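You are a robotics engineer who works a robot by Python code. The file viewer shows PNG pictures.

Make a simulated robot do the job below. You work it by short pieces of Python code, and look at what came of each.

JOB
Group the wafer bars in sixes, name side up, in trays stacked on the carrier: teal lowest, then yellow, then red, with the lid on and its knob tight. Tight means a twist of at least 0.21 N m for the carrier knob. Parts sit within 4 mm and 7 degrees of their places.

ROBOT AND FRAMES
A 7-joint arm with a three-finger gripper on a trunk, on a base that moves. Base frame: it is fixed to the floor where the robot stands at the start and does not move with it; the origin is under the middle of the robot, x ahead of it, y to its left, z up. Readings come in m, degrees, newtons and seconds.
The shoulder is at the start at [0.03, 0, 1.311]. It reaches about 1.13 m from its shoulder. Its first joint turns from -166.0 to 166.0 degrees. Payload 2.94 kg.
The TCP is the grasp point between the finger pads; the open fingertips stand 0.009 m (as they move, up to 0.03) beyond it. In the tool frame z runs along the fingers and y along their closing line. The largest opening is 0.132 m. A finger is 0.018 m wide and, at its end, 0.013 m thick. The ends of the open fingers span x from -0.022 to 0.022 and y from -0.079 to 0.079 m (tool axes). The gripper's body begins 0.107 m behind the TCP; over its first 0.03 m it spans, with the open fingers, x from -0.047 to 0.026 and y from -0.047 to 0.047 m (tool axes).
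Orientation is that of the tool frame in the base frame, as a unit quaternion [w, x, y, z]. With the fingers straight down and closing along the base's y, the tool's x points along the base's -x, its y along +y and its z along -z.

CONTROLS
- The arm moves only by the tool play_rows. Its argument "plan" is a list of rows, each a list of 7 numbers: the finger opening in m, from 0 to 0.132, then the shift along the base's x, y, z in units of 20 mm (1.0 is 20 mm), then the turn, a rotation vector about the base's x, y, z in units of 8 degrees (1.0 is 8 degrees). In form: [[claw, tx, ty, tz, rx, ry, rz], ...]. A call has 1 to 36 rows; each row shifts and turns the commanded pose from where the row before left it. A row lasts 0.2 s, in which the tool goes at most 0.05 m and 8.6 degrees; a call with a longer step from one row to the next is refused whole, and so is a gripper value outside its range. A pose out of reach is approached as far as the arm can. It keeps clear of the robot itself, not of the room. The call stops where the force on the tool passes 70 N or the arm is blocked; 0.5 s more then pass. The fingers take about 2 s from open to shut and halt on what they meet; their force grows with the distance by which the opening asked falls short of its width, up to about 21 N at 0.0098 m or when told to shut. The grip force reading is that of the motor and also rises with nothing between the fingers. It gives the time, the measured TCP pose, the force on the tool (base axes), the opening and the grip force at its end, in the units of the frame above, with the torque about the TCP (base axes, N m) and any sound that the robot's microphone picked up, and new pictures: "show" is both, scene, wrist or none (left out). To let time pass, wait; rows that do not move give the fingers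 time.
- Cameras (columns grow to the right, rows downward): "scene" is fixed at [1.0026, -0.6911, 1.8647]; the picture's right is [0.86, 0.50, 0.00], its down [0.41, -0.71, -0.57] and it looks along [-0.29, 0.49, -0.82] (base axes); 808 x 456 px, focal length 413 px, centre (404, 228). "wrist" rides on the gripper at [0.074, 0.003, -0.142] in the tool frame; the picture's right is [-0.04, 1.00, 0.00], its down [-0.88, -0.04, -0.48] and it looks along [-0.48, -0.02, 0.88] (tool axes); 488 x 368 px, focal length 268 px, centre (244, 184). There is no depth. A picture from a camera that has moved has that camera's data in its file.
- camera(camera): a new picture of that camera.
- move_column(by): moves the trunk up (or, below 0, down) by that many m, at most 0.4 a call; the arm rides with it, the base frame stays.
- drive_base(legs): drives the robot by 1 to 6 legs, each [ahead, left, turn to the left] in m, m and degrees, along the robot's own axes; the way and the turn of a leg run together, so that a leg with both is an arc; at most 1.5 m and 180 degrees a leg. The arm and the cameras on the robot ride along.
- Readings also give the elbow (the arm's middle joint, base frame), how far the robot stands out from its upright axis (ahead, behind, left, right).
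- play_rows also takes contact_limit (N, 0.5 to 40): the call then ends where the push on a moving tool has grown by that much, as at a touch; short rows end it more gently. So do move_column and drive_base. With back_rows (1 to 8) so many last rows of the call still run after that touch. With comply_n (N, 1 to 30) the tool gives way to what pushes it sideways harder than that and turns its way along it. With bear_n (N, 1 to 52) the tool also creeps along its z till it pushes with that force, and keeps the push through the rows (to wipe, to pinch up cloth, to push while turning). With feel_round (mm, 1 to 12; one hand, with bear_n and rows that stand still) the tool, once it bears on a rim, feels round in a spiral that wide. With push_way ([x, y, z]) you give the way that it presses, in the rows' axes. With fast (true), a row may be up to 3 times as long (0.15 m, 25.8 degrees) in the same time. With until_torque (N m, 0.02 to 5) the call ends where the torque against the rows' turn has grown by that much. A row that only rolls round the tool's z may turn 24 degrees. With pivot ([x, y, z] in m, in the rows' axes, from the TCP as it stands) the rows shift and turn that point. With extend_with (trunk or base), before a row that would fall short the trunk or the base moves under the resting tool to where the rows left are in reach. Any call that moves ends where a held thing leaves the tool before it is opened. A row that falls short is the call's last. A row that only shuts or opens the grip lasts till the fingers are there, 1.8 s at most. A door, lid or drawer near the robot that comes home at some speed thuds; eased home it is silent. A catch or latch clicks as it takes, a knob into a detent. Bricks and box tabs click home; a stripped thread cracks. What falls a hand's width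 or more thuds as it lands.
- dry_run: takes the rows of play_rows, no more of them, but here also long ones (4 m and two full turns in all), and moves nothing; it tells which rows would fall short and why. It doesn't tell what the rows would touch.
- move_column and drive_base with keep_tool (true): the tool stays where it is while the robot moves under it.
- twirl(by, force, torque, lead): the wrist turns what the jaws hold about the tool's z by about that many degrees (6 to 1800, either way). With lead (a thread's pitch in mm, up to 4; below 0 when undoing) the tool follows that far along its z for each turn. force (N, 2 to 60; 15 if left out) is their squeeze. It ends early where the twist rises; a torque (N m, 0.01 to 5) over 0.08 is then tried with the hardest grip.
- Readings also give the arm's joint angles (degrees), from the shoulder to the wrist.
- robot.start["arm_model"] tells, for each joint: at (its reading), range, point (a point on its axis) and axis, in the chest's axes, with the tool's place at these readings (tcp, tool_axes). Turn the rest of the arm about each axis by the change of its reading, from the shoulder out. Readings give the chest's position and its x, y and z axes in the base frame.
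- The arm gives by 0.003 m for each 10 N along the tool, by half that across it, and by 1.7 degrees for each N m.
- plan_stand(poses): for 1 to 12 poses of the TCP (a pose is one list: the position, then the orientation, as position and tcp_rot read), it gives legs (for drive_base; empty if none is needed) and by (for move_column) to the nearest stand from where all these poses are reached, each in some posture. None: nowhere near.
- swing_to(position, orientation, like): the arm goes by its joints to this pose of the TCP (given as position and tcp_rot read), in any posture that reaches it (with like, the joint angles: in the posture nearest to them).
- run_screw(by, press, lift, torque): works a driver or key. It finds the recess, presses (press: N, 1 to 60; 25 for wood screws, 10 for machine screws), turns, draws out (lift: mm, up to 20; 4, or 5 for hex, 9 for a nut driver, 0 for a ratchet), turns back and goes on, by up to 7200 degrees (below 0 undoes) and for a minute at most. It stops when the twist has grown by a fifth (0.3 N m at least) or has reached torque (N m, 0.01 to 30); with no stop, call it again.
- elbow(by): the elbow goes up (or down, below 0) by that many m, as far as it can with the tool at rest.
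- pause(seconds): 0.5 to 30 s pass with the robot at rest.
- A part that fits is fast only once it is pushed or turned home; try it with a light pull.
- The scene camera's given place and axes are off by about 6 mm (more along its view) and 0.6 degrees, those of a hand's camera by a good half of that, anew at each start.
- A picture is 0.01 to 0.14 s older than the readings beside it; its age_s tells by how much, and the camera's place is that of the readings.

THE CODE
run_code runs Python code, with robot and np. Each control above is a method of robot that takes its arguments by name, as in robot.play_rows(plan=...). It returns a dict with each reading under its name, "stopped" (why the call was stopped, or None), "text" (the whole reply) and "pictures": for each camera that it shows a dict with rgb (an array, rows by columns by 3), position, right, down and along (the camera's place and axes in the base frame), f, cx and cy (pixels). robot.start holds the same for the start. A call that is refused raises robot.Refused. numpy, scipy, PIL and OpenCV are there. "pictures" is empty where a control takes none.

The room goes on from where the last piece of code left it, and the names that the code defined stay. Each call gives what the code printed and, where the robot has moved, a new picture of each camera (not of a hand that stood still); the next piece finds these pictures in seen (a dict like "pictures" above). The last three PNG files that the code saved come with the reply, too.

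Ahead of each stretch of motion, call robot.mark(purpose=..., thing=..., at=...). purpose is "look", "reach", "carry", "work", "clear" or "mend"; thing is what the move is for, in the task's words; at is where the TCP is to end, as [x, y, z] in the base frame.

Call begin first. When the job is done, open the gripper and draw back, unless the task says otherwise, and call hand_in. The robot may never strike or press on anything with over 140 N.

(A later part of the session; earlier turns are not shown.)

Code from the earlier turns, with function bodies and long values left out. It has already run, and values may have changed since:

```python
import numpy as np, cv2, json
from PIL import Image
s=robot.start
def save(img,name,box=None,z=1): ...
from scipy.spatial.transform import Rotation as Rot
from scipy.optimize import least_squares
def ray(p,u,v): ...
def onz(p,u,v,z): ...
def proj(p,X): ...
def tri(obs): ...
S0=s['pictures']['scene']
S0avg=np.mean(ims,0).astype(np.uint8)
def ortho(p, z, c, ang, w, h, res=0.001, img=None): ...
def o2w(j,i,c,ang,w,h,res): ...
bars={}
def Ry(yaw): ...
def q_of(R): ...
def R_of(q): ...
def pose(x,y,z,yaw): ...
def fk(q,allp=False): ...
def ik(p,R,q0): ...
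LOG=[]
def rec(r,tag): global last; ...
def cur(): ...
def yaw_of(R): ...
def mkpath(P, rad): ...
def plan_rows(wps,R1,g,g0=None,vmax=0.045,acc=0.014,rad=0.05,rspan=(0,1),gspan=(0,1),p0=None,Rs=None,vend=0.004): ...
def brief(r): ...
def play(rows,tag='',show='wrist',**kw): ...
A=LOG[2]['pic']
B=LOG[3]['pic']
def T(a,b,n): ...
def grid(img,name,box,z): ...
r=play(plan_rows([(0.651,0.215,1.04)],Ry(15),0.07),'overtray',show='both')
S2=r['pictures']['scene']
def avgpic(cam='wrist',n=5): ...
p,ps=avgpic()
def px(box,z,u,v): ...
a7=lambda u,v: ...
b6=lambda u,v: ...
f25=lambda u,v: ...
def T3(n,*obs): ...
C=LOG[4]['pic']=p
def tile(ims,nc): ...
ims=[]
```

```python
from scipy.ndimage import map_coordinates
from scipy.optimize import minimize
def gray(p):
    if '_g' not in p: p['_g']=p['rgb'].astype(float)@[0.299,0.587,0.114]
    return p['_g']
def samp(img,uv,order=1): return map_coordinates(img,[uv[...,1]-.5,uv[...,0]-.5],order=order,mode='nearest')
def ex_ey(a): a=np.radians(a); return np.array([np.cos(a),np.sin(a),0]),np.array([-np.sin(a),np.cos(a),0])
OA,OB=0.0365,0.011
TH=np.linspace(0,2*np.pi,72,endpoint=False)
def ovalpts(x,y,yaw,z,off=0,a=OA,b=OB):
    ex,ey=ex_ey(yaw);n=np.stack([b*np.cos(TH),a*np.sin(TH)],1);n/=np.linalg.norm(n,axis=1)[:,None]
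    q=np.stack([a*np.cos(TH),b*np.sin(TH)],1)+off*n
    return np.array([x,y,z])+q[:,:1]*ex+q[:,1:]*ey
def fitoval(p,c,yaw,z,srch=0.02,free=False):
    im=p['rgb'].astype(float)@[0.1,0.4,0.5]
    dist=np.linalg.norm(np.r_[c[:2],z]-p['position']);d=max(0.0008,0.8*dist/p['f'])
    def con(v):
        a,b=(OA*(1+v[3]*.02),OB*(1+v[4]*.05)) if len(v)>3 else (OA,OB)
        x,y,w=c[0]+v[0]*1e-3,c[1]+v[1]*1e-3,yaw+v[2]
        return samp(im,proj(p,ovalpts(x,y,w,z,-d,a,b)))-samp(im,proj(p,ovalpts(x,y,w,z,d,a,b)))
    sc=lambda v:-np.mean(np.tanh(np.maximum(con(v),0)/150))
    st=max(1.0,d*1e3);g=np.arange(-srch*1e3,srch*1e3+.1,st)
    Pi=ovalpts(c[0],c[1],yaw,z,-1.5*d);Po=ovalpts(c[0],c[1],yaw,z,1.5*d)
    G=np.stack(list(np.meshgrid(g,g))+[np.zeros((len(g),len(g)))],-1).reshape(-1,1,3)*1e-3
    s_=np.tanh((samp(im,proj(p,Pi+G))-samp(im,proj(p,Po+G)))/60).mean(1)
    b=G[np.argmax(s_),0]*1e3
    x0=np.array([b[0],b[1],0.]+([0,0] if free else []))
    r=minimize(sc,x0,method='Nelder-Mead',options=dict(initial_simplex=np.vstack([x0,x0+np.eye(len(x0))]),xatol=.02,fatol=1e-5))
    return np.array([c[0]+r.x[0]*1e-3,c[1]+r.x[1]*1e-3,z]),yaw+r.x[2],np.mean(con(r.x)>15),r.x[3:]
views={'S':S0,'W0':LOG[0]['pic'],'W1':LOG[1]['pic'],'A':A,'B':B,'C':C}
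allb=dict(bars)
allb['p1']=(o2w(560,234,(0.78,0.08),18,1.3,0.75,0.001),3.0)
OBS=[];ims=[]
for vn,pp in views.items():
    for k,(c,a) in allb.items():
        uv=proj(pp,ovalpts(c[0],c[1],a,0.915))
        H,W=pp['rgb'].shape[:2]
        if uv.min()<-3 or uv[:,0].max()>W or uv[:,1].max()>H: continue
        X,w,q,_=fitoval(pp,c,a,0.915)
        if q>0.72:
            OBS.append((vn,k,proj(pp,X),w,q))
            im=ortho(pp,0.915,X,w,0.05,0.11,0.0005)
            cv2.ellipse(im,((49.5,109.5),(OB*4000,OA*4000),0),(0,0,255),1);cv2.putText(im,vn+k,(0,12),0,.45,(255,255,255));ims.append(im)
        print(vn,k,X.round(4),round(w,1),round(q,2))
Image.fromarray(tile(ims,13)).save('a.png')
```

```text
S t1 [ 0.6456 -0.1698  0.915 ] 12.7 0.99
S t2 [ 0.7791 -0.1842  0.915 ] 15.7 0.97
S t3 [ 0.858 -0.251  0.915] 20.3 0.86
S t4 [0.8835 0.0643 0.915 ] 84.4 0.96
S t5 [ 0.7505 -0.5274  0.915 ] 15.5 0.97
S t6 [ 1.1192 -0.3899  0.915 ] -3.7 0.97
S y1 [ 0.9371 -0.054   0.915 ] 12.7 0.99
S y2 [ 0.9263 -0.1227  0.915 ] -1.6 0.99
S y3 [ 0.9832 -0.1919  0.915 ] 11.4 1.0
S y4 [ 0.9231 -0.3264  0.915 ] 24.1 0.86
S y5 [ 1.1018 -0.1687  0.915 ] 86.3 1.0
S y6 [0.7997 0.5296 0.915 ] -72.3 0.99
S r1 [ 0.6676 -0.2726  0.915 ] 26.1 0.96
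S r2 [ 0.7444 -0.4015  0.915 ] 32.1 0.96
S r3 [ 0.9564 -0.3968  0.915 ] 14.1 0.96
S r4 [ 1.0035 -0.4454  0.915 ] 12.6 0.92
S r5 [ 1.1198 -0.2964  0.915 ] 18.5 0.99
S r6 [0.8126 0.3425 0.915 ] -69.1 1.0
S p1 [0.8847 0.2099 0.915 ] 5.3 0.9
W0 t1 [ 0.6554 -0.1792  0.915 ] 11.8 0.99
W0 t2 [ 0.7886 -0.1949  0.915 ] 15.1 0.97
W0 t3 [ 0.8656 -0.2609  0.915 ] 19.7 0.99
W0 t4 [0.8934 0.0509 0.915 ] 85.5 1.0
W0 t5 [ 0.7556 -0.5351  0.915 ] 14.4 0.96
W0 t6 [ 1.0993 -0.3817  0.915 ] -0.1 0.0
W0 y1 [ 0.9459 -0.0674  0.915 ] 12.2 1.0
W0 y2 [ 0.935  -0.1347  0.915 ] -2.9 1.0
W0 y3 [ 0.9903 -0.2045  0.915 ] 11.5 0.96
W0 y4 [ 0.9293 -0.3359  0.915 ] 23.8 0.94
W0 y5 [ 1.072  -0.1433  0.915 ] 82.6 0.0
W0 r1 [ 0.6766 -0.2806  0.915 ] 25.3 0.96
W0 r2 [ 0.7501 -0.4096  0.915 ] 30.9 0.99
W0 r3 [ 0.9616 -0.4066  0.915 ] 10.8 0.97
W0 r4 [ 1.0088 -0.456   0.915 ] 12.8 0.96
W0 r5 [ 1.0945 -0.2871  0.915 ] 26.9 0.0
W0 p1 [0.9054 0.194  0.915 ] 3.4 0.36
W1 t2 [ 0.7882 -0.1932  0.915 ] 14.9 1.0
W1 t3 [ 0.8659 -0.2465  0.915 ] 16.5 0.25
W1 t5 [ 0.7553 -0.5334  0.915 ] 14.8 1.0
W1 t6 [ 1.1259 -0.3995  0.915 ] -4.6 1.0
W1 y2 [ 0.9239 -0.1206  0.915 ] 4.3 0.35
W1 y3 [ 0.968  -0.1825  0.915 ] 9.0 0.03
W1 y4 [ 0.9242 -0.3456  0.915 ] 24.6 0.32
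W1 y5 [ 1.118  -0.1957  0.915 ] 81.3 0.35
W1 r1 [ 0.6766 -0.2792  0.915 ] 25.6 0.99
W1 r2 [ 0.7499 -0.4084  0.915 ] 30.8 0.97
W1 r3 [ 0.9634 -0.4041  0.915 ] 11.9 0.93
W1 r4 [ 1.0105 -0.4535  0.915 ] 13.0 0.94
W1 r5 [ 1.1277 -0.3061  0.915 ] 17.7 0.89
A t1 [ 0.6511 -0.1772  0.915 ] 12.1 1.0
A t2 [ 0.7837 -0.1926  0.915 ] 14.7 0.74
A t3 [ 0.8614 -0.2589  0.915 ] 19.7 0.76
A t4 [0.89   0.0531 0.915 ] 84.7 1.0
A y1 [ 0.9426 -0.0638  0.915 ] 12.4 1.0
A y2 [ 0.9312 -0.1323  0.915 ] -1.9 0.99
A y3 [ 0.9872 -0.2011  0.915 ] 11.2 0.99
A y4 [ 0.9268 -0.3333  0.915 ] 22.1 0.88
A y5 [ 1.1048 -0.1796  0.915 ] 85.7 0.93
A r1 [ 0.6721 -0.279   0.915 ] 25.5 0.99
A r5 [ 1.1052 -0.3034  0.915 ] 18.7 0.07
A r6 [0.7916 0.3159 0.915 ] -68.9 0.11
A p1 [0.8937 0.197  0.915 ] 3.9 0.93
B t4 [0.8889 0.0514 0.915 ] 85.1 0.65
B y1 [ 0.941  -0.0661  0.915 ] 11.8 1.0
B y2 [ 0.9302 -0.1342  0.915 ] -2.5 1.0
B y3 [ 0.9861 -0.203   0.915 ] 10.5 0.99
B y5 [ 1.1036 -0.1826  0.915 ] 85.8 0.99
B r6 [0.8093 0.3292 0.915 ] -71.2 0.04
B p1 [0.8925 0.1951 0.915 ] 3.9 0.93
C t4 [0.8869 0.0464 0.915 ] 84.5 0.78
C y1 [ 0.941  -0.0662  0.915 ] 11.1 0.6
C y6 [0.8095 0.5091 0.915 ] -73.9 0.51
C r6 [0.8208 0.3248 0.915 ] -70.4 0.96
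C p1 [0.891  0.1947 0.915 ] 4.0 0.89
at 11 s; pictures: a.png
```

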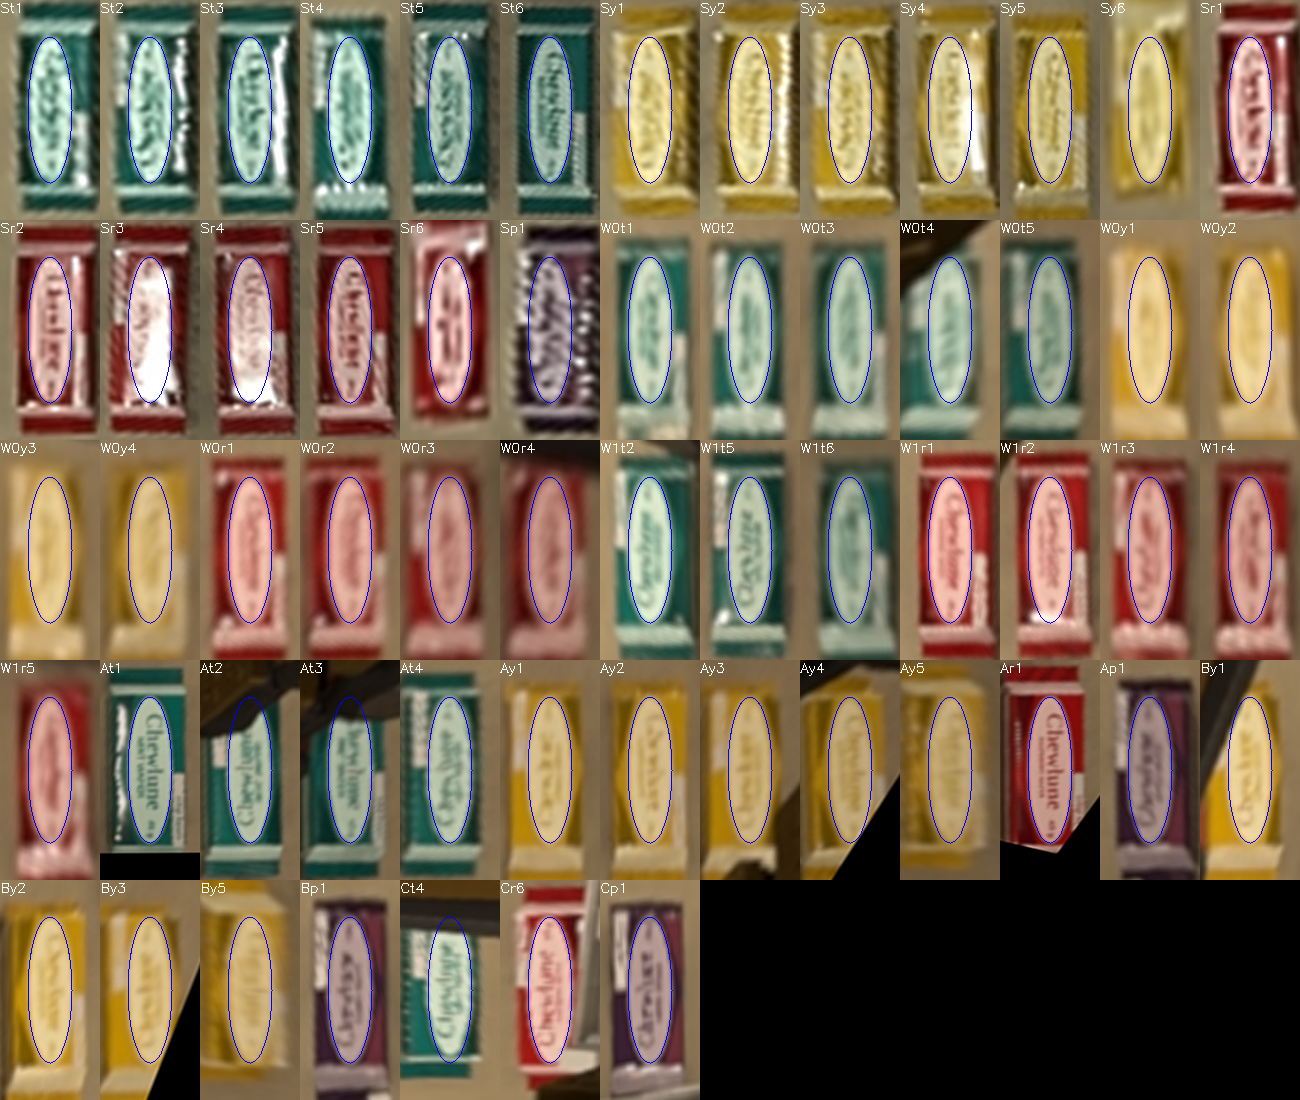

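```python
OBS=[o for o in OBS if (o[0],o[1]) not in [('C','t4'),('S','r3'),('S','y4')]]
c5=lambda u,v:px((130,105),5,u,v); c5b=lambda u,v:px((140,190),5,u,v); b8=lambda u,v:px((220,170),8,u,v)
a12=lambda u,v:px((235,95),12,u,v); b12=lambda u,v:px((95,90),12,u,v); s5=lambda u,v:px((360,60),5,u,v); s7=lambda u,v:px((395,70),7,u,v)
MP={'carFR':{'A':f25(505,521),'B':f25(259,515),'S':s5(562,871)},
'carFL':{'A':f25(817,512),'B':b8(117,261),'S':s5(612,620)},
'stud':{'A':a12(420,560),'B':b12(277,520),'S':s7(268,748)},
'pbR':{'A':a12(207,228),'B':b12(495,183)},'pbL':{'A':a12(487,218),'B':b12(792,173),'C':f25(98,284)},
'ptR':{'A':a12(230,445),'B':b12(162,392)},'ptL':{'A':a12(575,432),'B':b12(530,380)},'ptFL':{'A':a12(575,548),'B':b12(560,497)},
'wNR':{'A':a7(228,856),'B':b6(64,324),'C':c5(40,106)},'wNL':{'B':b6(1096,306),'C':c5(1073,86)},'wFR':{'B':b6(62,521),'C':c5(80,303)},
'cNR':{'A':a7(670,912),'B':b6(458,370),'C':c5(437,154)},'cNL':{'A':a7(936,908),'B':b6(710,367),'C':c5(683,150)},
'cFL':{'A':a7(886,1040),'B':b6(683,492),'C':c5(679,275)},'cFR':{'A':a7(622,1044),'C':c5(442,280)},
'sNR':{'A':a7(699,949),'B':b6(491,405),'C':c5(470,189)},'sNL':{'A':a7(885,946),'B':b6(670,402),'C':c5(647,186)},
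'sFL':{'A':a7(864,1005),'B':b6(659,459),'C':c5(647,242)},'sFR':{'A':a7(676,1009),'C':c5(472,245)},
'cbNR':{'A':a7(608,884),'B':b6(436,348),'C':c5(441,127)},
'postFR':{'A':f25(906,577),'B':b8(316,486),'C':c5b(113,350)},
'divF':{'B':b8(645,434),'C':c5b(362,313)},'divF2':{'B':b8(724,433),'C':c5b(421,312)},
'tabNR':{'S':(290,375.5),'W0':f25(303,519),'W1':(231,69.5)},
'lidFR':{'B':f25(1006,499)},
}
MP={k:v for k,v in MP.items() if len(v)>1}
def corr(p,d):
    # d: translation (mm) and rotation (deg) in camera axes
    M=np.array([p['right'],p['down'],p['along']]).T
    M2=M@Rot.from_rotvec(np.radians(d[3:6])).as_matrix()
    q=dict(p);q['position']=p['position']+M@d[:3]*1e-3;q['right'],q['down'],q['along']=M2.T
    return q
def BA(views,OBS,MP,verbose=True):
    vn=list(views);bn=sorted({o[1] for o in OBS});mn=list(MP)
    x0=np.r_[np.zeros(6+6*len(vn)),0.915,np.ravel([allb[k][0][:2] for k in bn]),np.ravel([tri([(views[v],*uv) for v,uv in MP[k].items()])[0] for k in mn])]
    def unpack(x):
        he=x[:6];D=x[6:6+6*len(vn)].reshape(-1,6);i=6+6*len(vn);zt=x[i]
        Bx=x[i+1:i+1+2*len(bn)].reshape(-1,2);Mx=x[i+1+2*len(bn):].reshape(-1,3)
        V={v:corr(views[v],D[j]+(0 if v=='S' else he)) for j,v in enumerate(vn)}
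        return he,D,zt,dict(zip(bn,Bx)),dict(zip(mn,Mx)),V
    def f(x):
        he,D,zt,Bx,Mx,V=unpack(x);r=[he/[2,2,2,.25,.25,.25]]
        for j,v in enumerate(vn): r.append(D[j]/([6,6,10,.6,.6,.6] if v=='S' else [.8,.8,.8,.12,.12,.12]))
        for v,k,uv,w,q in OBS: r.append((proj(V[v],np.r_[Bx[k],zt])-uv)/0.25)
        for k in mn:
            for v,uv in MP[k].items(): r.append((proj(V[v],Mx[k])-uv)/0.4)
        return np.concatenate(r)
    r=least_squares(f,x0,loss='soft_l1',x_scale='jac')
    out=unpack(r.x)
    if verbose:
        print('he',out[0].round(2),'zt',out[2].round(4),'rms',np.sqrt(np.mean(r.fun[6+6*len(vn):]**2)),np.abs(r.fun).max())
        for j,v in enumerate(vn): print(v,out[1][j].round(2))
    return out
he,D,zt,Bx,Mx,V=BA(views,OBS,MP)
for k,v in Mx.items(): print(k,v.round(4))
# nominal camera in tool frame
cp=np.mean([R_of(l['q']).inv().apply(l['pic']['position']-l['pos']) for l in LOG],0)
cR=Rot.from_matrix([R_of(l['q']).inv().as_matrix()@np.array([l['pic']['right'],l['pic']['down'],l['pic']['along']]).T for l in LOG]).mean().as_matrix()
TC=dict(position=cp,right=cR[:,0],down=cR[:,1],along=cR[:,2],f=268.3,cx=244.,cy=184.)
print(TC)
def ony(p,uv,y):
    o,d=ray(p,*uv);return o+d*(y-o[1])/d[1]
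for T_ in (TC,corr(TC,he)):
  for w,pts in [(0.0698,[(c5(310,213),-1),(c5(326,330),-1),(c5(853,103),1),(c5(849,222),1),(c5(846,284),1),(c5(838,388),1)]),(0.1319,[(f25(338,402),-1),(f25(354,462),-1),(f25(903,330),1),(f25(892,393),1),(f25(888,433),1),(f25(877,487),1)])]:
    print(w,[ony(T_,uv,sg*w/2).round(4).tolist() for uv,sg in pts])
```

```text
he [-1.12 -0.35 -0.06 -0.01  0.2  -0.35] zt 0.9165 rms 0.4730621933452655 1.8485776982541324
S [ 0.68 -3.17  2.   -0.56  0.01  0.2 ]
W0 [-0.26 -1.17 -0.45 -0.02  0.03 -0.02]
W1 [0.5  0.2  0.4  0.09 0.06 0.03]
A [-0.31 -0.34 -0.08 -0.03 -0.09 -0.03]
B [ 0.03  0.05 -0.33 -0.02  0.03 -0.08]
C [-0.07  1.26  0.47 -0.01 -0.01  0.04]
carFR [ 0.8508 -0.056   0.9135]
carFL [0.8025 0.1265 0.9132]
stud [6.9600e-01 5.0000e-04 1.0054e+00]
pbR [ 0.6948 -0.0153  0.9142]
pbL [0.6873 0.0132 0.9137]
ptR [ 0.6951 -0.0153  0.9879]
ptL [0.6874 0.013  0.9884]
ptFL [0.6967 0.0158 0.9887]
wNR [0.6614 0.1253 0.9587]
wNL [0.6185 0.2944 0.962 ]
wFR [0.6963 0.1342 0.9602]
cNR [0.6525 0.1929 0.9656]
cNL [0.6424 0.2333 0.9661]
cFL [0.6638 0.2381 0.9675]
cFR [0.6744 0.1979 0.9662]
sNR [0.6567 0.1995 0.9673]
sNL [0.6496 0.2289 0.9666]
sFL [0.6592 0.2313 0.9672]
sFR [0.6665 0.2019 0.9674]
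cbNR [0.6525 0.1924 0.951 ]
postFR [0.8004 0.1602 0.9692]
divF [0.7861 0.2109 0.9602]
divF2 [0.7837 0.2236 0.9594]
tabNR [ 0.6485 -0.6036  0.8961]
{'position': array([ 0.07424059,  0.00369455, -0.14274081]), 'right': array([-4.35133591e-02,  9.99052737e-01,  4.64103546e-04]), 'down': array([-0.87862506, -0.03804706, -0.47599414]), 'along': array([-0.4755256 , -0.02111988,  0.87944833]), 'f': 268.3, 'cx': 244.0, 'cy': 184.0}
0.0698 [[0.0102, -0.0349, 0.0311], [-0.0074, -0.0349, 0.0305], [0.028, 0.0349, 0.0123], [0.0138, 0.0349, 0.0105], [0.0057, 0.0349, 0.0101], [-0.0095, 0.0349, 0.0113]]
0.1319 [[0.0114, -0.066, 0.0088], [-0.0056, -0.066, 0.0091], [0.0265, 0.066, 0.0004], [0.0115, 0.0659, 0.0006], [0.0019, 0.066, -0.0009], [-0.0134, 0.066, 0.0001]]
0.0698 [[0.0113, -0.0349, 0.0284], [-0.0062, -0.0349, 0.0284], [0.0275, 0.0349, 0.0161], [0.0131, 0.0349, 0.0138], [0.005, 0.0349, 0.0131], [-0.0102, 0.0349, 0.0138]]
0.1319 [[0.0118, -0.066, 0.0075], [-0.0051, -0.066, 0.0081], [0.0267, 0.066, 0.0022], [0.0116, 0.066, 0.0021], [0.0021, 0.066, 0.0005], [-0.0133, 0.066, 0.0012]]
at 11 s; pictures: none, as the robot has not moved
```

```python
save(C['rgb'],'a.png',(150,115,340,215),7)
save(A['rgb'],'b.png',(95,120,400,215),4.5)
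FP={0.0698:[c5(310,213),c5(326,330),c5(853,103),c5(849,222),c5(846,284),c5(838,388)],0.1319:[f25(338,402),f25(354,462),f25(903,330),f25(892,393),f25(888,433),f25(877,487)]}
def fmodel(w,z,hw,dy=0): return np.array([[hw,-w/2-dy,z],[-hw,-w/2-dy,z],[.013+hw,w/2+dy,z],[.013-hw,w/2+dy,z],[-.013+hw,w/2+dy,z],[-.013-hw,w/2+dy,z]])
def f(x):
    T_=corr(TC,x[:6]);r=[(x[:3])/3,(x[3:6]-he[3:])/0.12,[(x[7]-9)/0.7,(x[8]-8.3)/1,x[9]/.7,x[10]/.7]]
    for (w,uv),z,dy in zip(FP.items(),x[6:8],x[9:11]): r.append(((proj(T_,fmodel(w,z*1e-3,x[8]*1e-3,dy*1e-3))-np.array(uv))/0.5).ravel())
    return np.concatenate(r)
r=least_squares(f,np.r_[he,25,9,8.5,0,0]);print(r.x.round(2),r.fun.round(1));print(corr(TC,r.x[:6])['position']-cp)
```

```text
[-2.340e+00  2.280e+00  3.510e+00 -1.000e-02  1.700e-01 -2.400e-01
  2.726e+01  8.890e+00  8.100e+00  8.000e-01  9.600e-01] [-0.8  0.8  1.2 -0.  -0.2  0.9 -0.2 -0.2  1.1  1.4  0.1  1.3 -0.2 -1.5
  1.  -1.4 -0.4 -1.1 -0.9  1.2 -0.4  1.3  0.8  0.4 -0.2 -0.7  1.  -0.2
  0.6  1.6 -1.3 -1.2 -0.4  0.5]
[-0.00356587 -0.00249972  0.00199978]
at 11 s; pictures: a.png, b.png
```

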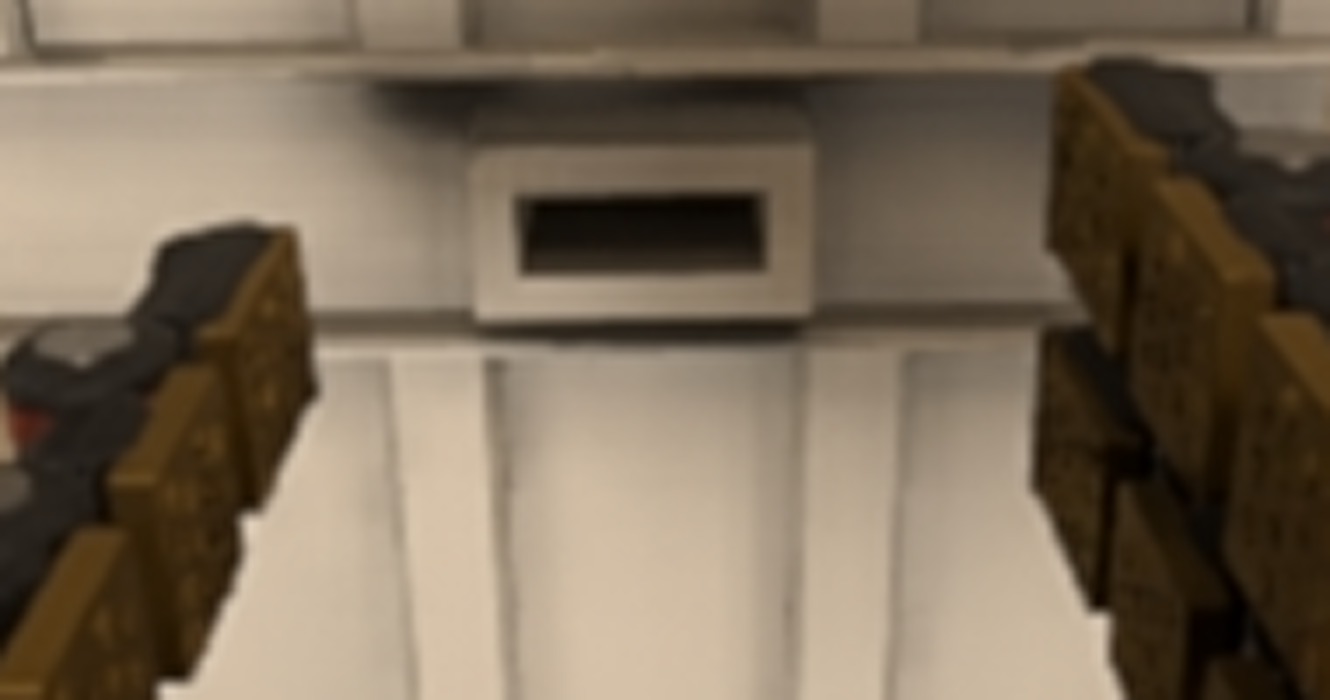

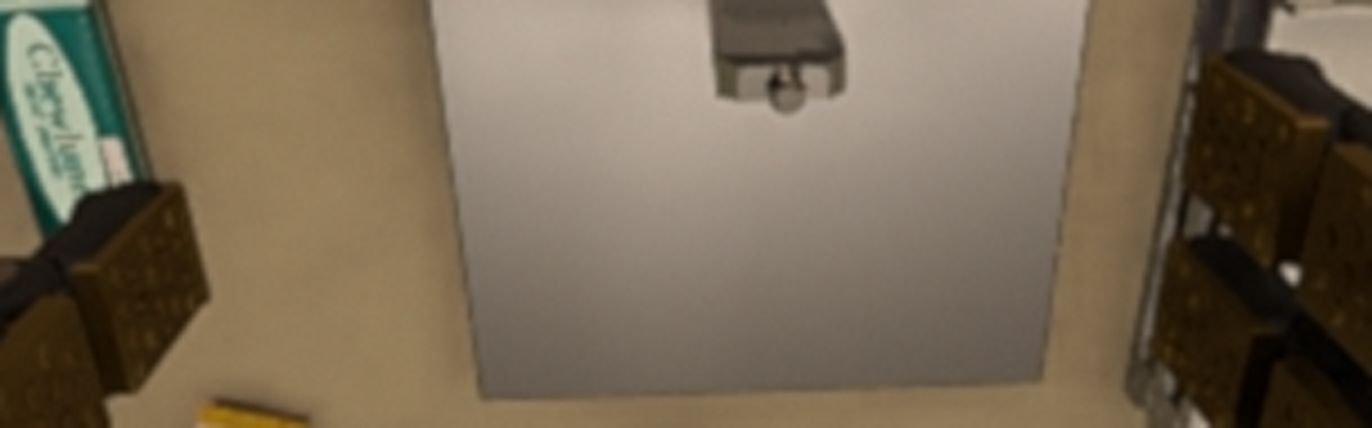

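```python
HE=r.x[:6].copy()
TCc=corr(TC,HE)
views2={k:(v if k=='S' else corr(v,HE)) for k,v in views.items()}
import inspect
def BA2(views,OBS,MP,hes):
    vn=list(views);bn=sorted({o[1] for o in OBS});mn=list(MP)
    x0=np.r_[np.zeros(6+6*len(vn)),0.915,np.ravel([allb[k][0][:2] for k in bn]),np.ravel([tri([(views[v],*uv) for v,uv in MP[k].items()])[0] for k in mn])]
    def unpack(x):
        he=x[:6];D=x[6:6+6*len(vn)].reshape(-1,6);i=6+6*len(vn);zt=x[i]
        Bx=x[i+1:i+1+2*len(bn)].reshape(-1,2);Mx=x[i+1+2*len(bn):].reshape(-1,3)
        V={v:corr(views[v],D[j]+(0 if v=='S' else he)) for j,v in enumerate(vn)}
        return he,D,zt,dict(zip(bn,Bx)),dict(zip(mn,Mx)),V
    def f(x):
        he,D,zt,Bx,Mx,V=unpack(x);r=[he/hes]
        for j,v in enumerate(vn): r.append(D[j]/([6,6,10,.6,.6,.6] if v=='S' else [.8,.8,.8,.12,.12,.12]))
        for v,k,uv,w,q in OBS: r.append((proj(V[v],np.r_[Bx[k],zt])-uv)/0.2)
        for k in mn:
            for v,uv in MP[k].items(): r.append((proj(V[v],Mx[k])-uv)/0.3)
        return np.concatenate(r)
    r=least_squares(f,x0,loss='soft_l1',f_scale=2,x_scale='jac')
    out=unpack(r.x)
    print('he',out[0].round(2),'zt',out[2].round(4),'rms',np.sqrt(np.mean(r.fun[6+6*len(vn):]**2)),np.abs(r.fun).max())
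    for j,v in enumerate(vn): print(v,out[1][j].round(2))
    return out
he,D,zt,Bx,Mx,V=BA2(views2,OBS,MP,[.05,.05,.05,.02,.02,.02])
np.set_printoptions(suppress=True,linewidth=160)
for k,v in Mx.items(): print(k,v.round(4))
def tool_from_cam(p):
    Mw=np.array([p['right'],p['down'],p['along']]).T;Mt=np.array([TCc['right'],TCc['down'],TCc['along']]).T
    R=Rot.from_matrix(Mw@Mt.T);return p['position']-R.apply(TCc['position']),R
def cam_from_tool(pos,R,rgb):
    q=dict(TCc);q['rgb']=rgb;q['position']=pos+R.apply(TCc['position'])
    for k in ('right','down','along'): q[k]=R.apply(TCc[k])
    return q
def fkw(r):
    p,R=fk(r['joint angles']);M=np.array(r['chest axes']).T
    return np.array(r['chest position'])+M@p,Rot.from_matrix(M@R)
for v,l in zip(['W0','W1','A','B','C'],LOG):
    a=tool_from_cam(V[v]);b=tool_from_cam(views2[v]);c=fkw(l['r'])
    print(v,a[0].round(4),'cam',((b[0]-a[0])*1e3).round(1),'read',((l['pos']-a[0])*1e3).round(1),'fk',((c[0]-a[0])*1e3).round(1),[round(yaw_of(x),2) for x in (a[1],b[1],R_of(l['q']),c[1])])
cc=np.mean([Mx[k] for k in ['cNR','cNL','cFL','cFR','sNR','sNL','sFL','sFR']],0);print(cc)
Image.fromarray(np.hstack([ortho(V[v],0.953,cc,13.8,0.2,0.3,0.0004) for v in 'ABC'])).save('a.png')
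Image.fromarray(np.hstack([ortho(V[v],0.9112,Mx['stud'],14.8,0.22,0.3,0.0005) for v in 'ABS'])).save('b.png')
```

```text
he [-0.   -0.   -0.    0.    0.   -0.01] zt 0.9143 rms 0.5984178487662069 2.1100402604986357
S [ 1.98 -0.29  1.37 -0.59  0.11  0.25]
W0 [-0.06 -1.53 -0.63 -0.03  0.08 -0.05]
W1 [0.56 0.07 0.41 0.13 0.09 0.01]
A [-0.56 -0.4  -0.16 -0.04 -0.1  -0.07]
B [-0.1   0.18 -0.32 -0.02  0.03 -0.11]
C [-0.1   1.48  0.61 -0.02 -0.01  0.03]
carFR [ 0.8553 -0.0569  0.9113]
carFL [0.8073 0.126  0.9108]
stud [ 0.7003 -0.0001  1.0034]
pbR [ 0.6991 -0.0159  0.9119]
pbL [0.6916 0.0126 0.9114]
ptR [ 0.6994 -0.0159  0.9858]
ptL [0.6917 0.0124 0.9863]
ptFL [0.701  0.0152 0.9866]
wNR [0.6659 0.1248 0.9565]
wNL [0.6231 0.2943 0.9599]
wFR [0.7008 0.1338 0.958 ]
cNR [0.657  0.1925 0.9634]
cNL [0.647  0.233  0.9639]
cFL [0.6684 0.2378 0.9653]
cFR [0.679  0.1975 0.964 ]
sNR [0.6612 0.1992 0.9651]
sNL [0.6542 0.2286 0.9645]
sFL [0.6638 0.231  0.965 ]
sFR [0.6711 0.2015 0.9652]
cbNR [0.657  0.192  0.9488]
postFR [0.8051 0.1595 0.9671]
divF [0.7908 0.2104 0.9581]
divF2 [0.7883 0.2231 0.9573]
tabNR [ 0.6521 -0.6046  0.8938]
W0 [ 0.4034 -0.3216  1.2539] cam [ 1.6 -0.2  0.1] read [ 1.7 -0.7  0.4] fk [-4.1  2.7  3. ] [np.float64(0.06), np.float64(-0.04), np.float64(-0.0), np.float64(-0.05)]
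W1 [ 0.6782 -0.5835  1.2531] cam [ 0.  -0.8  0.5] read [0.5 0.2 0.6] fk [-2.   2.5  3.7] [np.float64(0.33), np.float64(0.29), np.float64(0.23), np.float64(0.21)]
A [ 0.6885 -0.0276  1.1123] cam [0.2 0.9 0. ] read [-0.6 -0.2 -0.4] fk [-3.7  1.3  2.5] [np.float64(14.98), np.float64(14.96), np.float64(14.93), np.float64(14.89)]
B [0.6713 0.1104 1.0947] cam [-0.   0.  -0.4] read [-0.5 -0.4 -0.7] fk [-2.9  1.5  2.1] [np.float64(15.07), np.float64(14.96), np.float64(15.06), np.float64(15.01)]
C [0.6505 0.2158 1.041 ] cam [-1.6 -0.2 -0.2] read [-1.   0.6  0.1] fk [-3.2  1.1  1.4] [np.float64(14.97), np.float64(15.0), np.float64(14.95), np.float64(14.99)]
[0.66272484 0.21514758 0.96455373]
at 11 s; pictures: a.png, b.png
```

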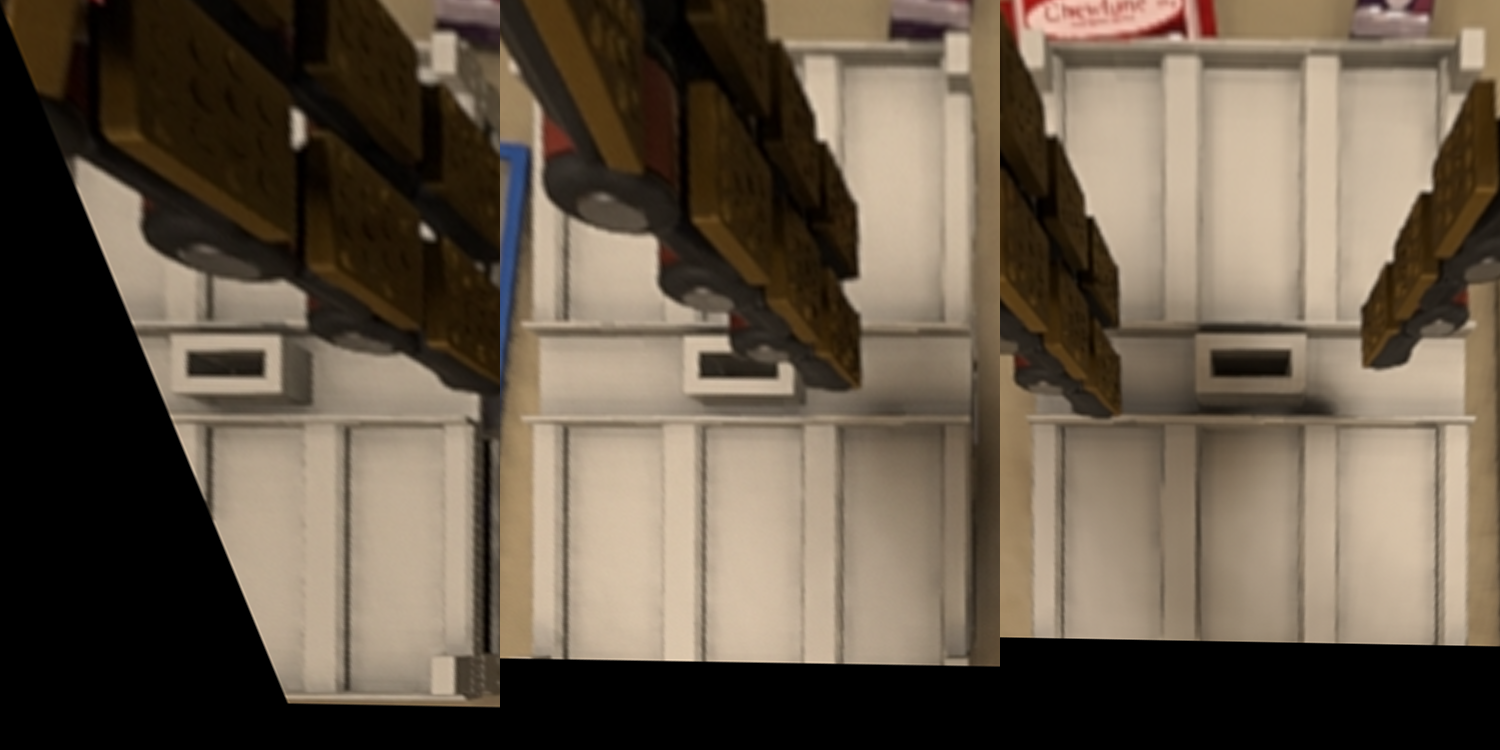

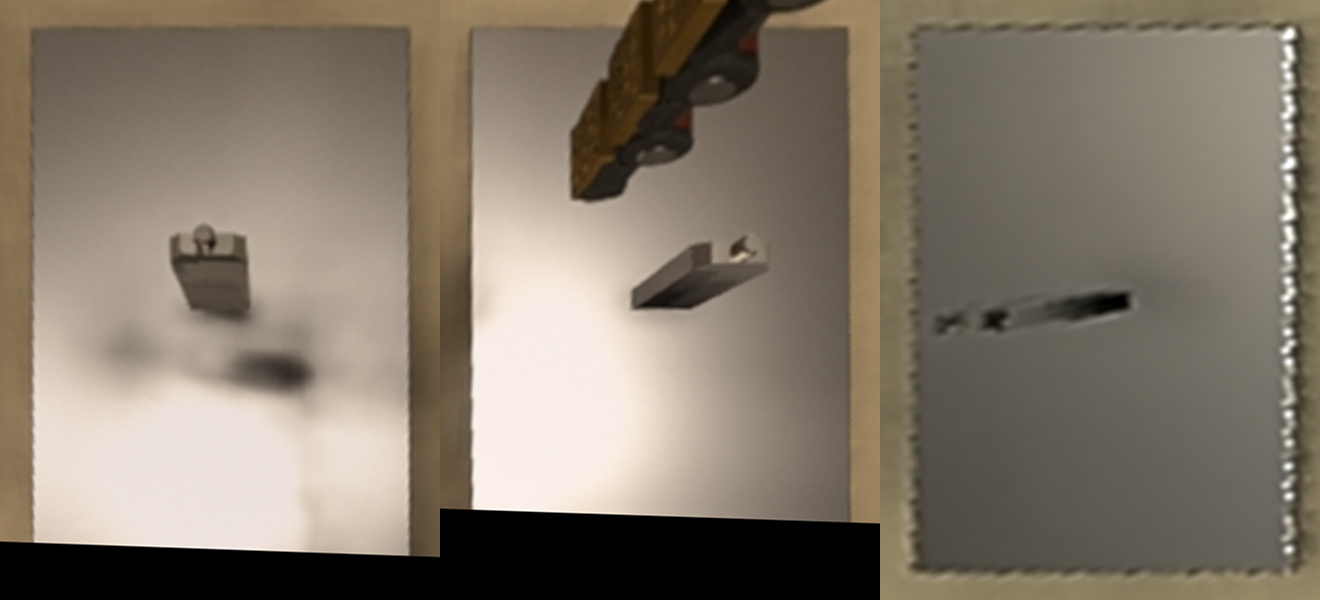

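```python
SC=V['S']
POST=np.array([0.7003,-0.0001]);PYAW=14.8
ZT=zt
BAR={}
for k in Bx:
    ws=[]
    for v,kk,uv,w,q in OBS:
        if kk==k and q>0.85: ws.append(fitoval(V[v],Bx[k],w,ZT,0.002)[1])
    BAR[k]=(Bx[k].copy(),float(np.median(ws)))
print({k:(v[0].round(4).tolist(),round(v[1],1)) for k,v in BAR.items()})
def estimate(r):
    p=np.array(r['position']);R=R_of(r['tcp_rot'])
    if 'wrist' in r['pictures']:
        p2,R2=tool_from_cam(corr(r['pictures']['wrist'],HE))
        p=0.7*p+0.3*p2;R=Rot.concatenate([R,R2]).mean()
    return p,R
EST=tool_from_cam(V['C'])
def cur(): return EST[0].copy(),EST[1]
def play(rows,tag='',show='wrist',**kw):
    global EST,PIC
    if show: kw['show']=show
    assert len(rows)<=36,len(rows)
    r=rec(robot.play_rows(plan=rows,**kw),tag);brief(r)
    EST=estimate(r)
    if 'wrist' in r['pictures']:
        PIC=cam_from_tool(*EST,r['pictures']['wrist']['rgb']);LOG[-1]['cam']=PIC
    return r
def brief(r):
    p,R=np.array(r['position']),R_of(r['tcp_rot'])
    z=R.as_matrix()[:,2]
    print('t',r['time'],'p',p,'yaw %.1f'%yaw_of(R),'tilt',np.degrees(z[:2]).round(1),'F',r['ft_force'],'T',r['torque'],'w',r['grip_width'],'gf',r['grip_force'],'stop',r['stopped'],{k:v for k,v in r.items() if k not in s and k!='pictures' and not k.startswith('joints allow')} or '')
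robot.mark(purpose='reach',thing='top tray of the stack',at=[0.6627,0.2151,0.989])
r=play(plan_rows([(0.6627,0.2151,1.01),(0.6627,0.2151,0.992)],Ry(13.6),0.056,vmax=0.02,acc=0.008,vend=0.002),'tray1 pre')
save(PIC['rgb'],'a.png',(110,100,380,260),5)
```

```text
{'p1': ([0.8954, 0.1952], 4.4), 'r1': ([0.6774, -0.2804], 25.9), 'r2': ([0.7517, -0.4087], 31.3), 'r3': ([0.9635, -0.4038], 11.7), 'r4': ([1.0103, -0.4529], 13.2), 'r5': ([1.1267, -0.3053], 18.2), 'r6': ([0.8251, 0.3245], -69.6), 't1': ([0.6559, -0.179], 12.3), 't2': ([0.7884, -0.1939], 15.4), 't3': ([0.8661, -0.2595], 20.1), 't4': ([0.8928, 0.0519], 85.0), 't5': ([0.7575, -0.5336], 15.1), 't6': ([1.1256, -0.3982], -4.0), 'y1': ([0.9458, -0.0648], 12.5), 'y2': ([0.935, -0.1328], -1.9), 'y3': ([0.9913, -0.2012], 11.5), 'y4': ([0.9317, -0.3335], 23.3), 'y5': ([1.1088, -0.1794], 86.1), 'y6': ([0.8133, 0.5076], -71.9)}
t 12.1 p [0.6613 0.2134 0.9899] yaw 14.1 tilt [-0.1 -0.1] F [-0.2, -0.5, -0.9] T [0.0, 0.01, -0.01] w 0.0562 gf 0.0 stop None
at 12 s; pictures: scene, wrist, a.png
```

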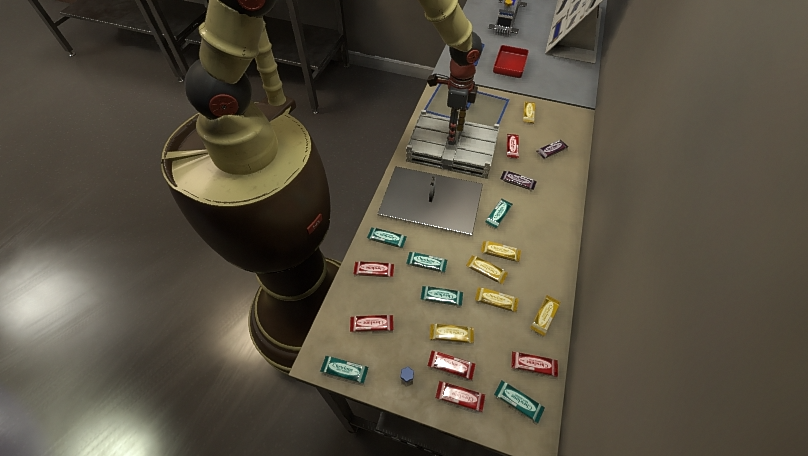

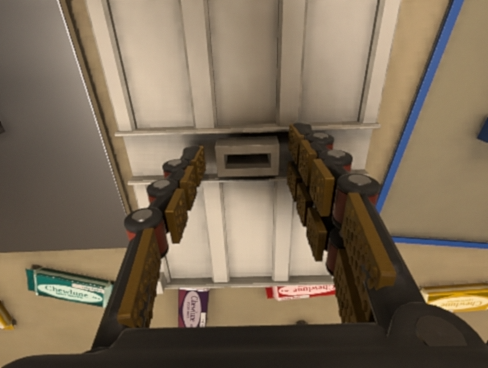

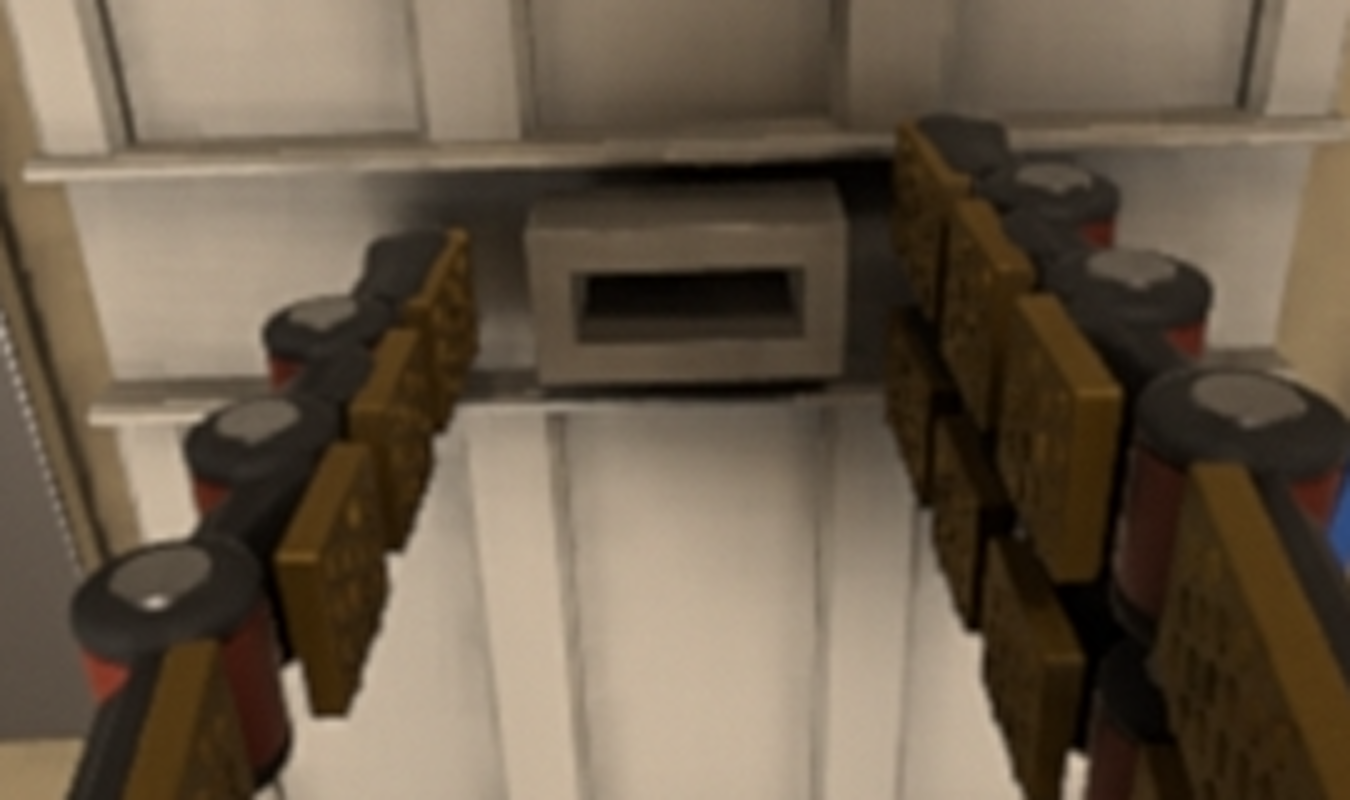

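```python
pD,_=avgpic();PIC['rgb']=pD['rgb']
d5=lambda u,v:px((110,100),5,u,v)
for k,uv in dict(wNR=(24,175),wFR=(88,417),cNR=(525,229),cNL=(849,221),cFL=(843,374),cFR=(538,385),sNR=(572,270),sNL=(804,265),sFL=(804,337),sFR=(577,344),cbNR=(535,192)).items(): MP[k]['D']=d5(*uv)
views2['D']=PIC
X,w,q,_=fitoval(PIC,*BAR['t4'],ZT,0.005);print(X,w,q);OBS.append(('D','t4',proj(PIC,X),w,q))
he,D,zt,Bx,Mx,V=BA2(views2,OBS,MP,[.05,.05,.05,.02,.02,.02])
cc=np.mean([Mx[k] for k in ['cNR','cNL','cFL','cFR','sNR','sNL','sFL','sFR']],0);print(cc,tool_from_cam(V['D'])[0],yaw_of(tool_from_cam(V['D'])[1]))
ex,ey=ex_ey(13.6)
for k,v in Mx.items(): print(k,(np.array([(v-cc)@ex,(v-cc)@ey,v[2]-cc[2]])*1e3).round(1))
import matplotlib; matplotlib.use('Agg'); import matplotlib.pyplot as plt
fig,ax=plt.subplots(4,1,figsize=(15,11))
ys=np.arange(-0.1,0.1,0.0002);xs=np.arange(-0.075,-0.03,0.001)
for a,v in zip(ax,'ABCD'):
    P=np.array([cc[0],cc[1],0.955])+xs[:,None,None]*ex+ys[None,:,None]*ey
    a.plot(ys*1e3,samp(gray(V[v]),proj(V[v],P),3).mean(0));c=V[v]['position']-cc
    a.set_title('%s cam y %.1f z %.1f'%(v,c@ey*1e3,(V[v]['position'][2]-0.955)*1e3));a.set_xticks(np.arange(-100,101,5));a.grid()
plt.tight_layout();plt.savefig('a.png')
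```

```text
[0.89229062 0.05242017 0.91429234] 85.51565871719896 0.9861111111111112
he [-0.   -0.   -0.    0.    0.   -0.01] zt 0.9143 rms 0.6080201057147946 2.2370179286917846
S [ 2.02 -0.46  1.4  -0.6   0.11  0.24]
W0 [-0.05 -1.58 -0.67 -0.03  0.09 -0.06]
W1 [0.59 0.06 0.41 0.13 0.1  0.  ]
A [-0.45 -0.38 -0.23 -0.03 -0.09 -0.07]
B [-0.18  0.16 -0.42 -0.01  0.05 -0.12]
C [-0.28  1.63  0.29  0.02  0.01 -0.  ]
D [ 0.1  -0.02  0.51 -0.06 -0.07  0.04]
[0.66255192 0.2150221  0.96490534] [0.66151772 0.21382007 0.98954617] 14.06823085246556
carFR [ 123.3 -309.4  -53.6]
carFL [ 119.6 -120.5  -54. ]
stud [ -14.  -217.9   38.7]
pbR [ -18.9 -232.9  -52.7]
pbL [ -19.5 -203.5  -53. ]
ptR [ -18.6 -233.    21.2]
ptL [ -19.4 -203.7   21.7]
ptFL [  -9.7 -203.2   21.9]
wNR [-18.1 -88.5  -7.9]
wNL [-19.9  86.3  -4.8]
wFR [ 18.  -87.9  -6.5]
cNR [-11.  -21.   -0.6]
cNL [-11.   21.1  -0.7]
cFL [10.9 20.8  0.5]
cFR [ 11.6 -21.1  -0.3]
sNR [ -5.4 -15.2   0.6]
sNL [-5.  15.3 -0.4]
sFL [ 5.  15.3  0.2]
sFR [  5.  -15.3   0.7]
cbNR [-11.  -21.2 -15.6]
postFR [125.3 -87.4   2.5]
divF [123.3 -34.6  -6.5]
divF2 [123.9 -21.8  -7.3]
tabNR [-202.9 -794.1  -71.1]
Traceback (most recent call last):
  File "code18", line 11, in <module>
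    import matplotlib; matplotlib.use('Agg'); import matplotlib.pyplot as plt
    ^^^^^^^^^^^^^^^^^
ModuleNotFoundError: No module named 'matplotlib'
at 12 s; pictures: none, as the robot has not moved
```

```python
st=[]
for v in 'ABCD':
    im=ortho(V[v],0.955,cc-0.03*ex,13.6,0.2,0.04,0.000125)
    for mm in range(-100,101,5):
        j=int(800-mm*8);cv2.line(im,(j,0),(j,8 if mm%10 else 16),(255,0,0),1)
        if mm%10==0: cv2.putText(im,str(mm),(j-10,30),0,.4,(255,0,0))
    st.append(im)
Image.fromarray(np.vstack(st)).save('a.png')
st=[]
for v,sg in [('A',-1),('B',1),('C',1),('D',1)]:
    im=ortho(V[v],0.955,cc+sg*0.12*ex,13.6,0.2,0.04,0.000125)
    for mm in range(-20,21,5):
        j=int(160-mm*8);cv2.line(im,(790,j),(810,j),(255,0,0),1);cv2.putText(im,str(mm+sg*120),(815,j+4),0,.4,(255,0,0))
    st.append(im)
    c=V[v]['position']-cc;print(v,c@ex,c@ey,V[v]['position'][2]-0.955)
Image.fromarray(np.vstack(st)).save('b.png')
```

```text
A -0.10234550890662258 -0.24227841217907622 0.2982092687642929
B -0.08720771714241621 -0.10412083172780745 0.2803532448667364
C -0.08193816183170796 0.0031121309649604404 0.22721364200760175
D -0.07179683974045496 0.00010500076935472926 0.17537159847310335
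at 12 s; pictures: a.png, b.png
```

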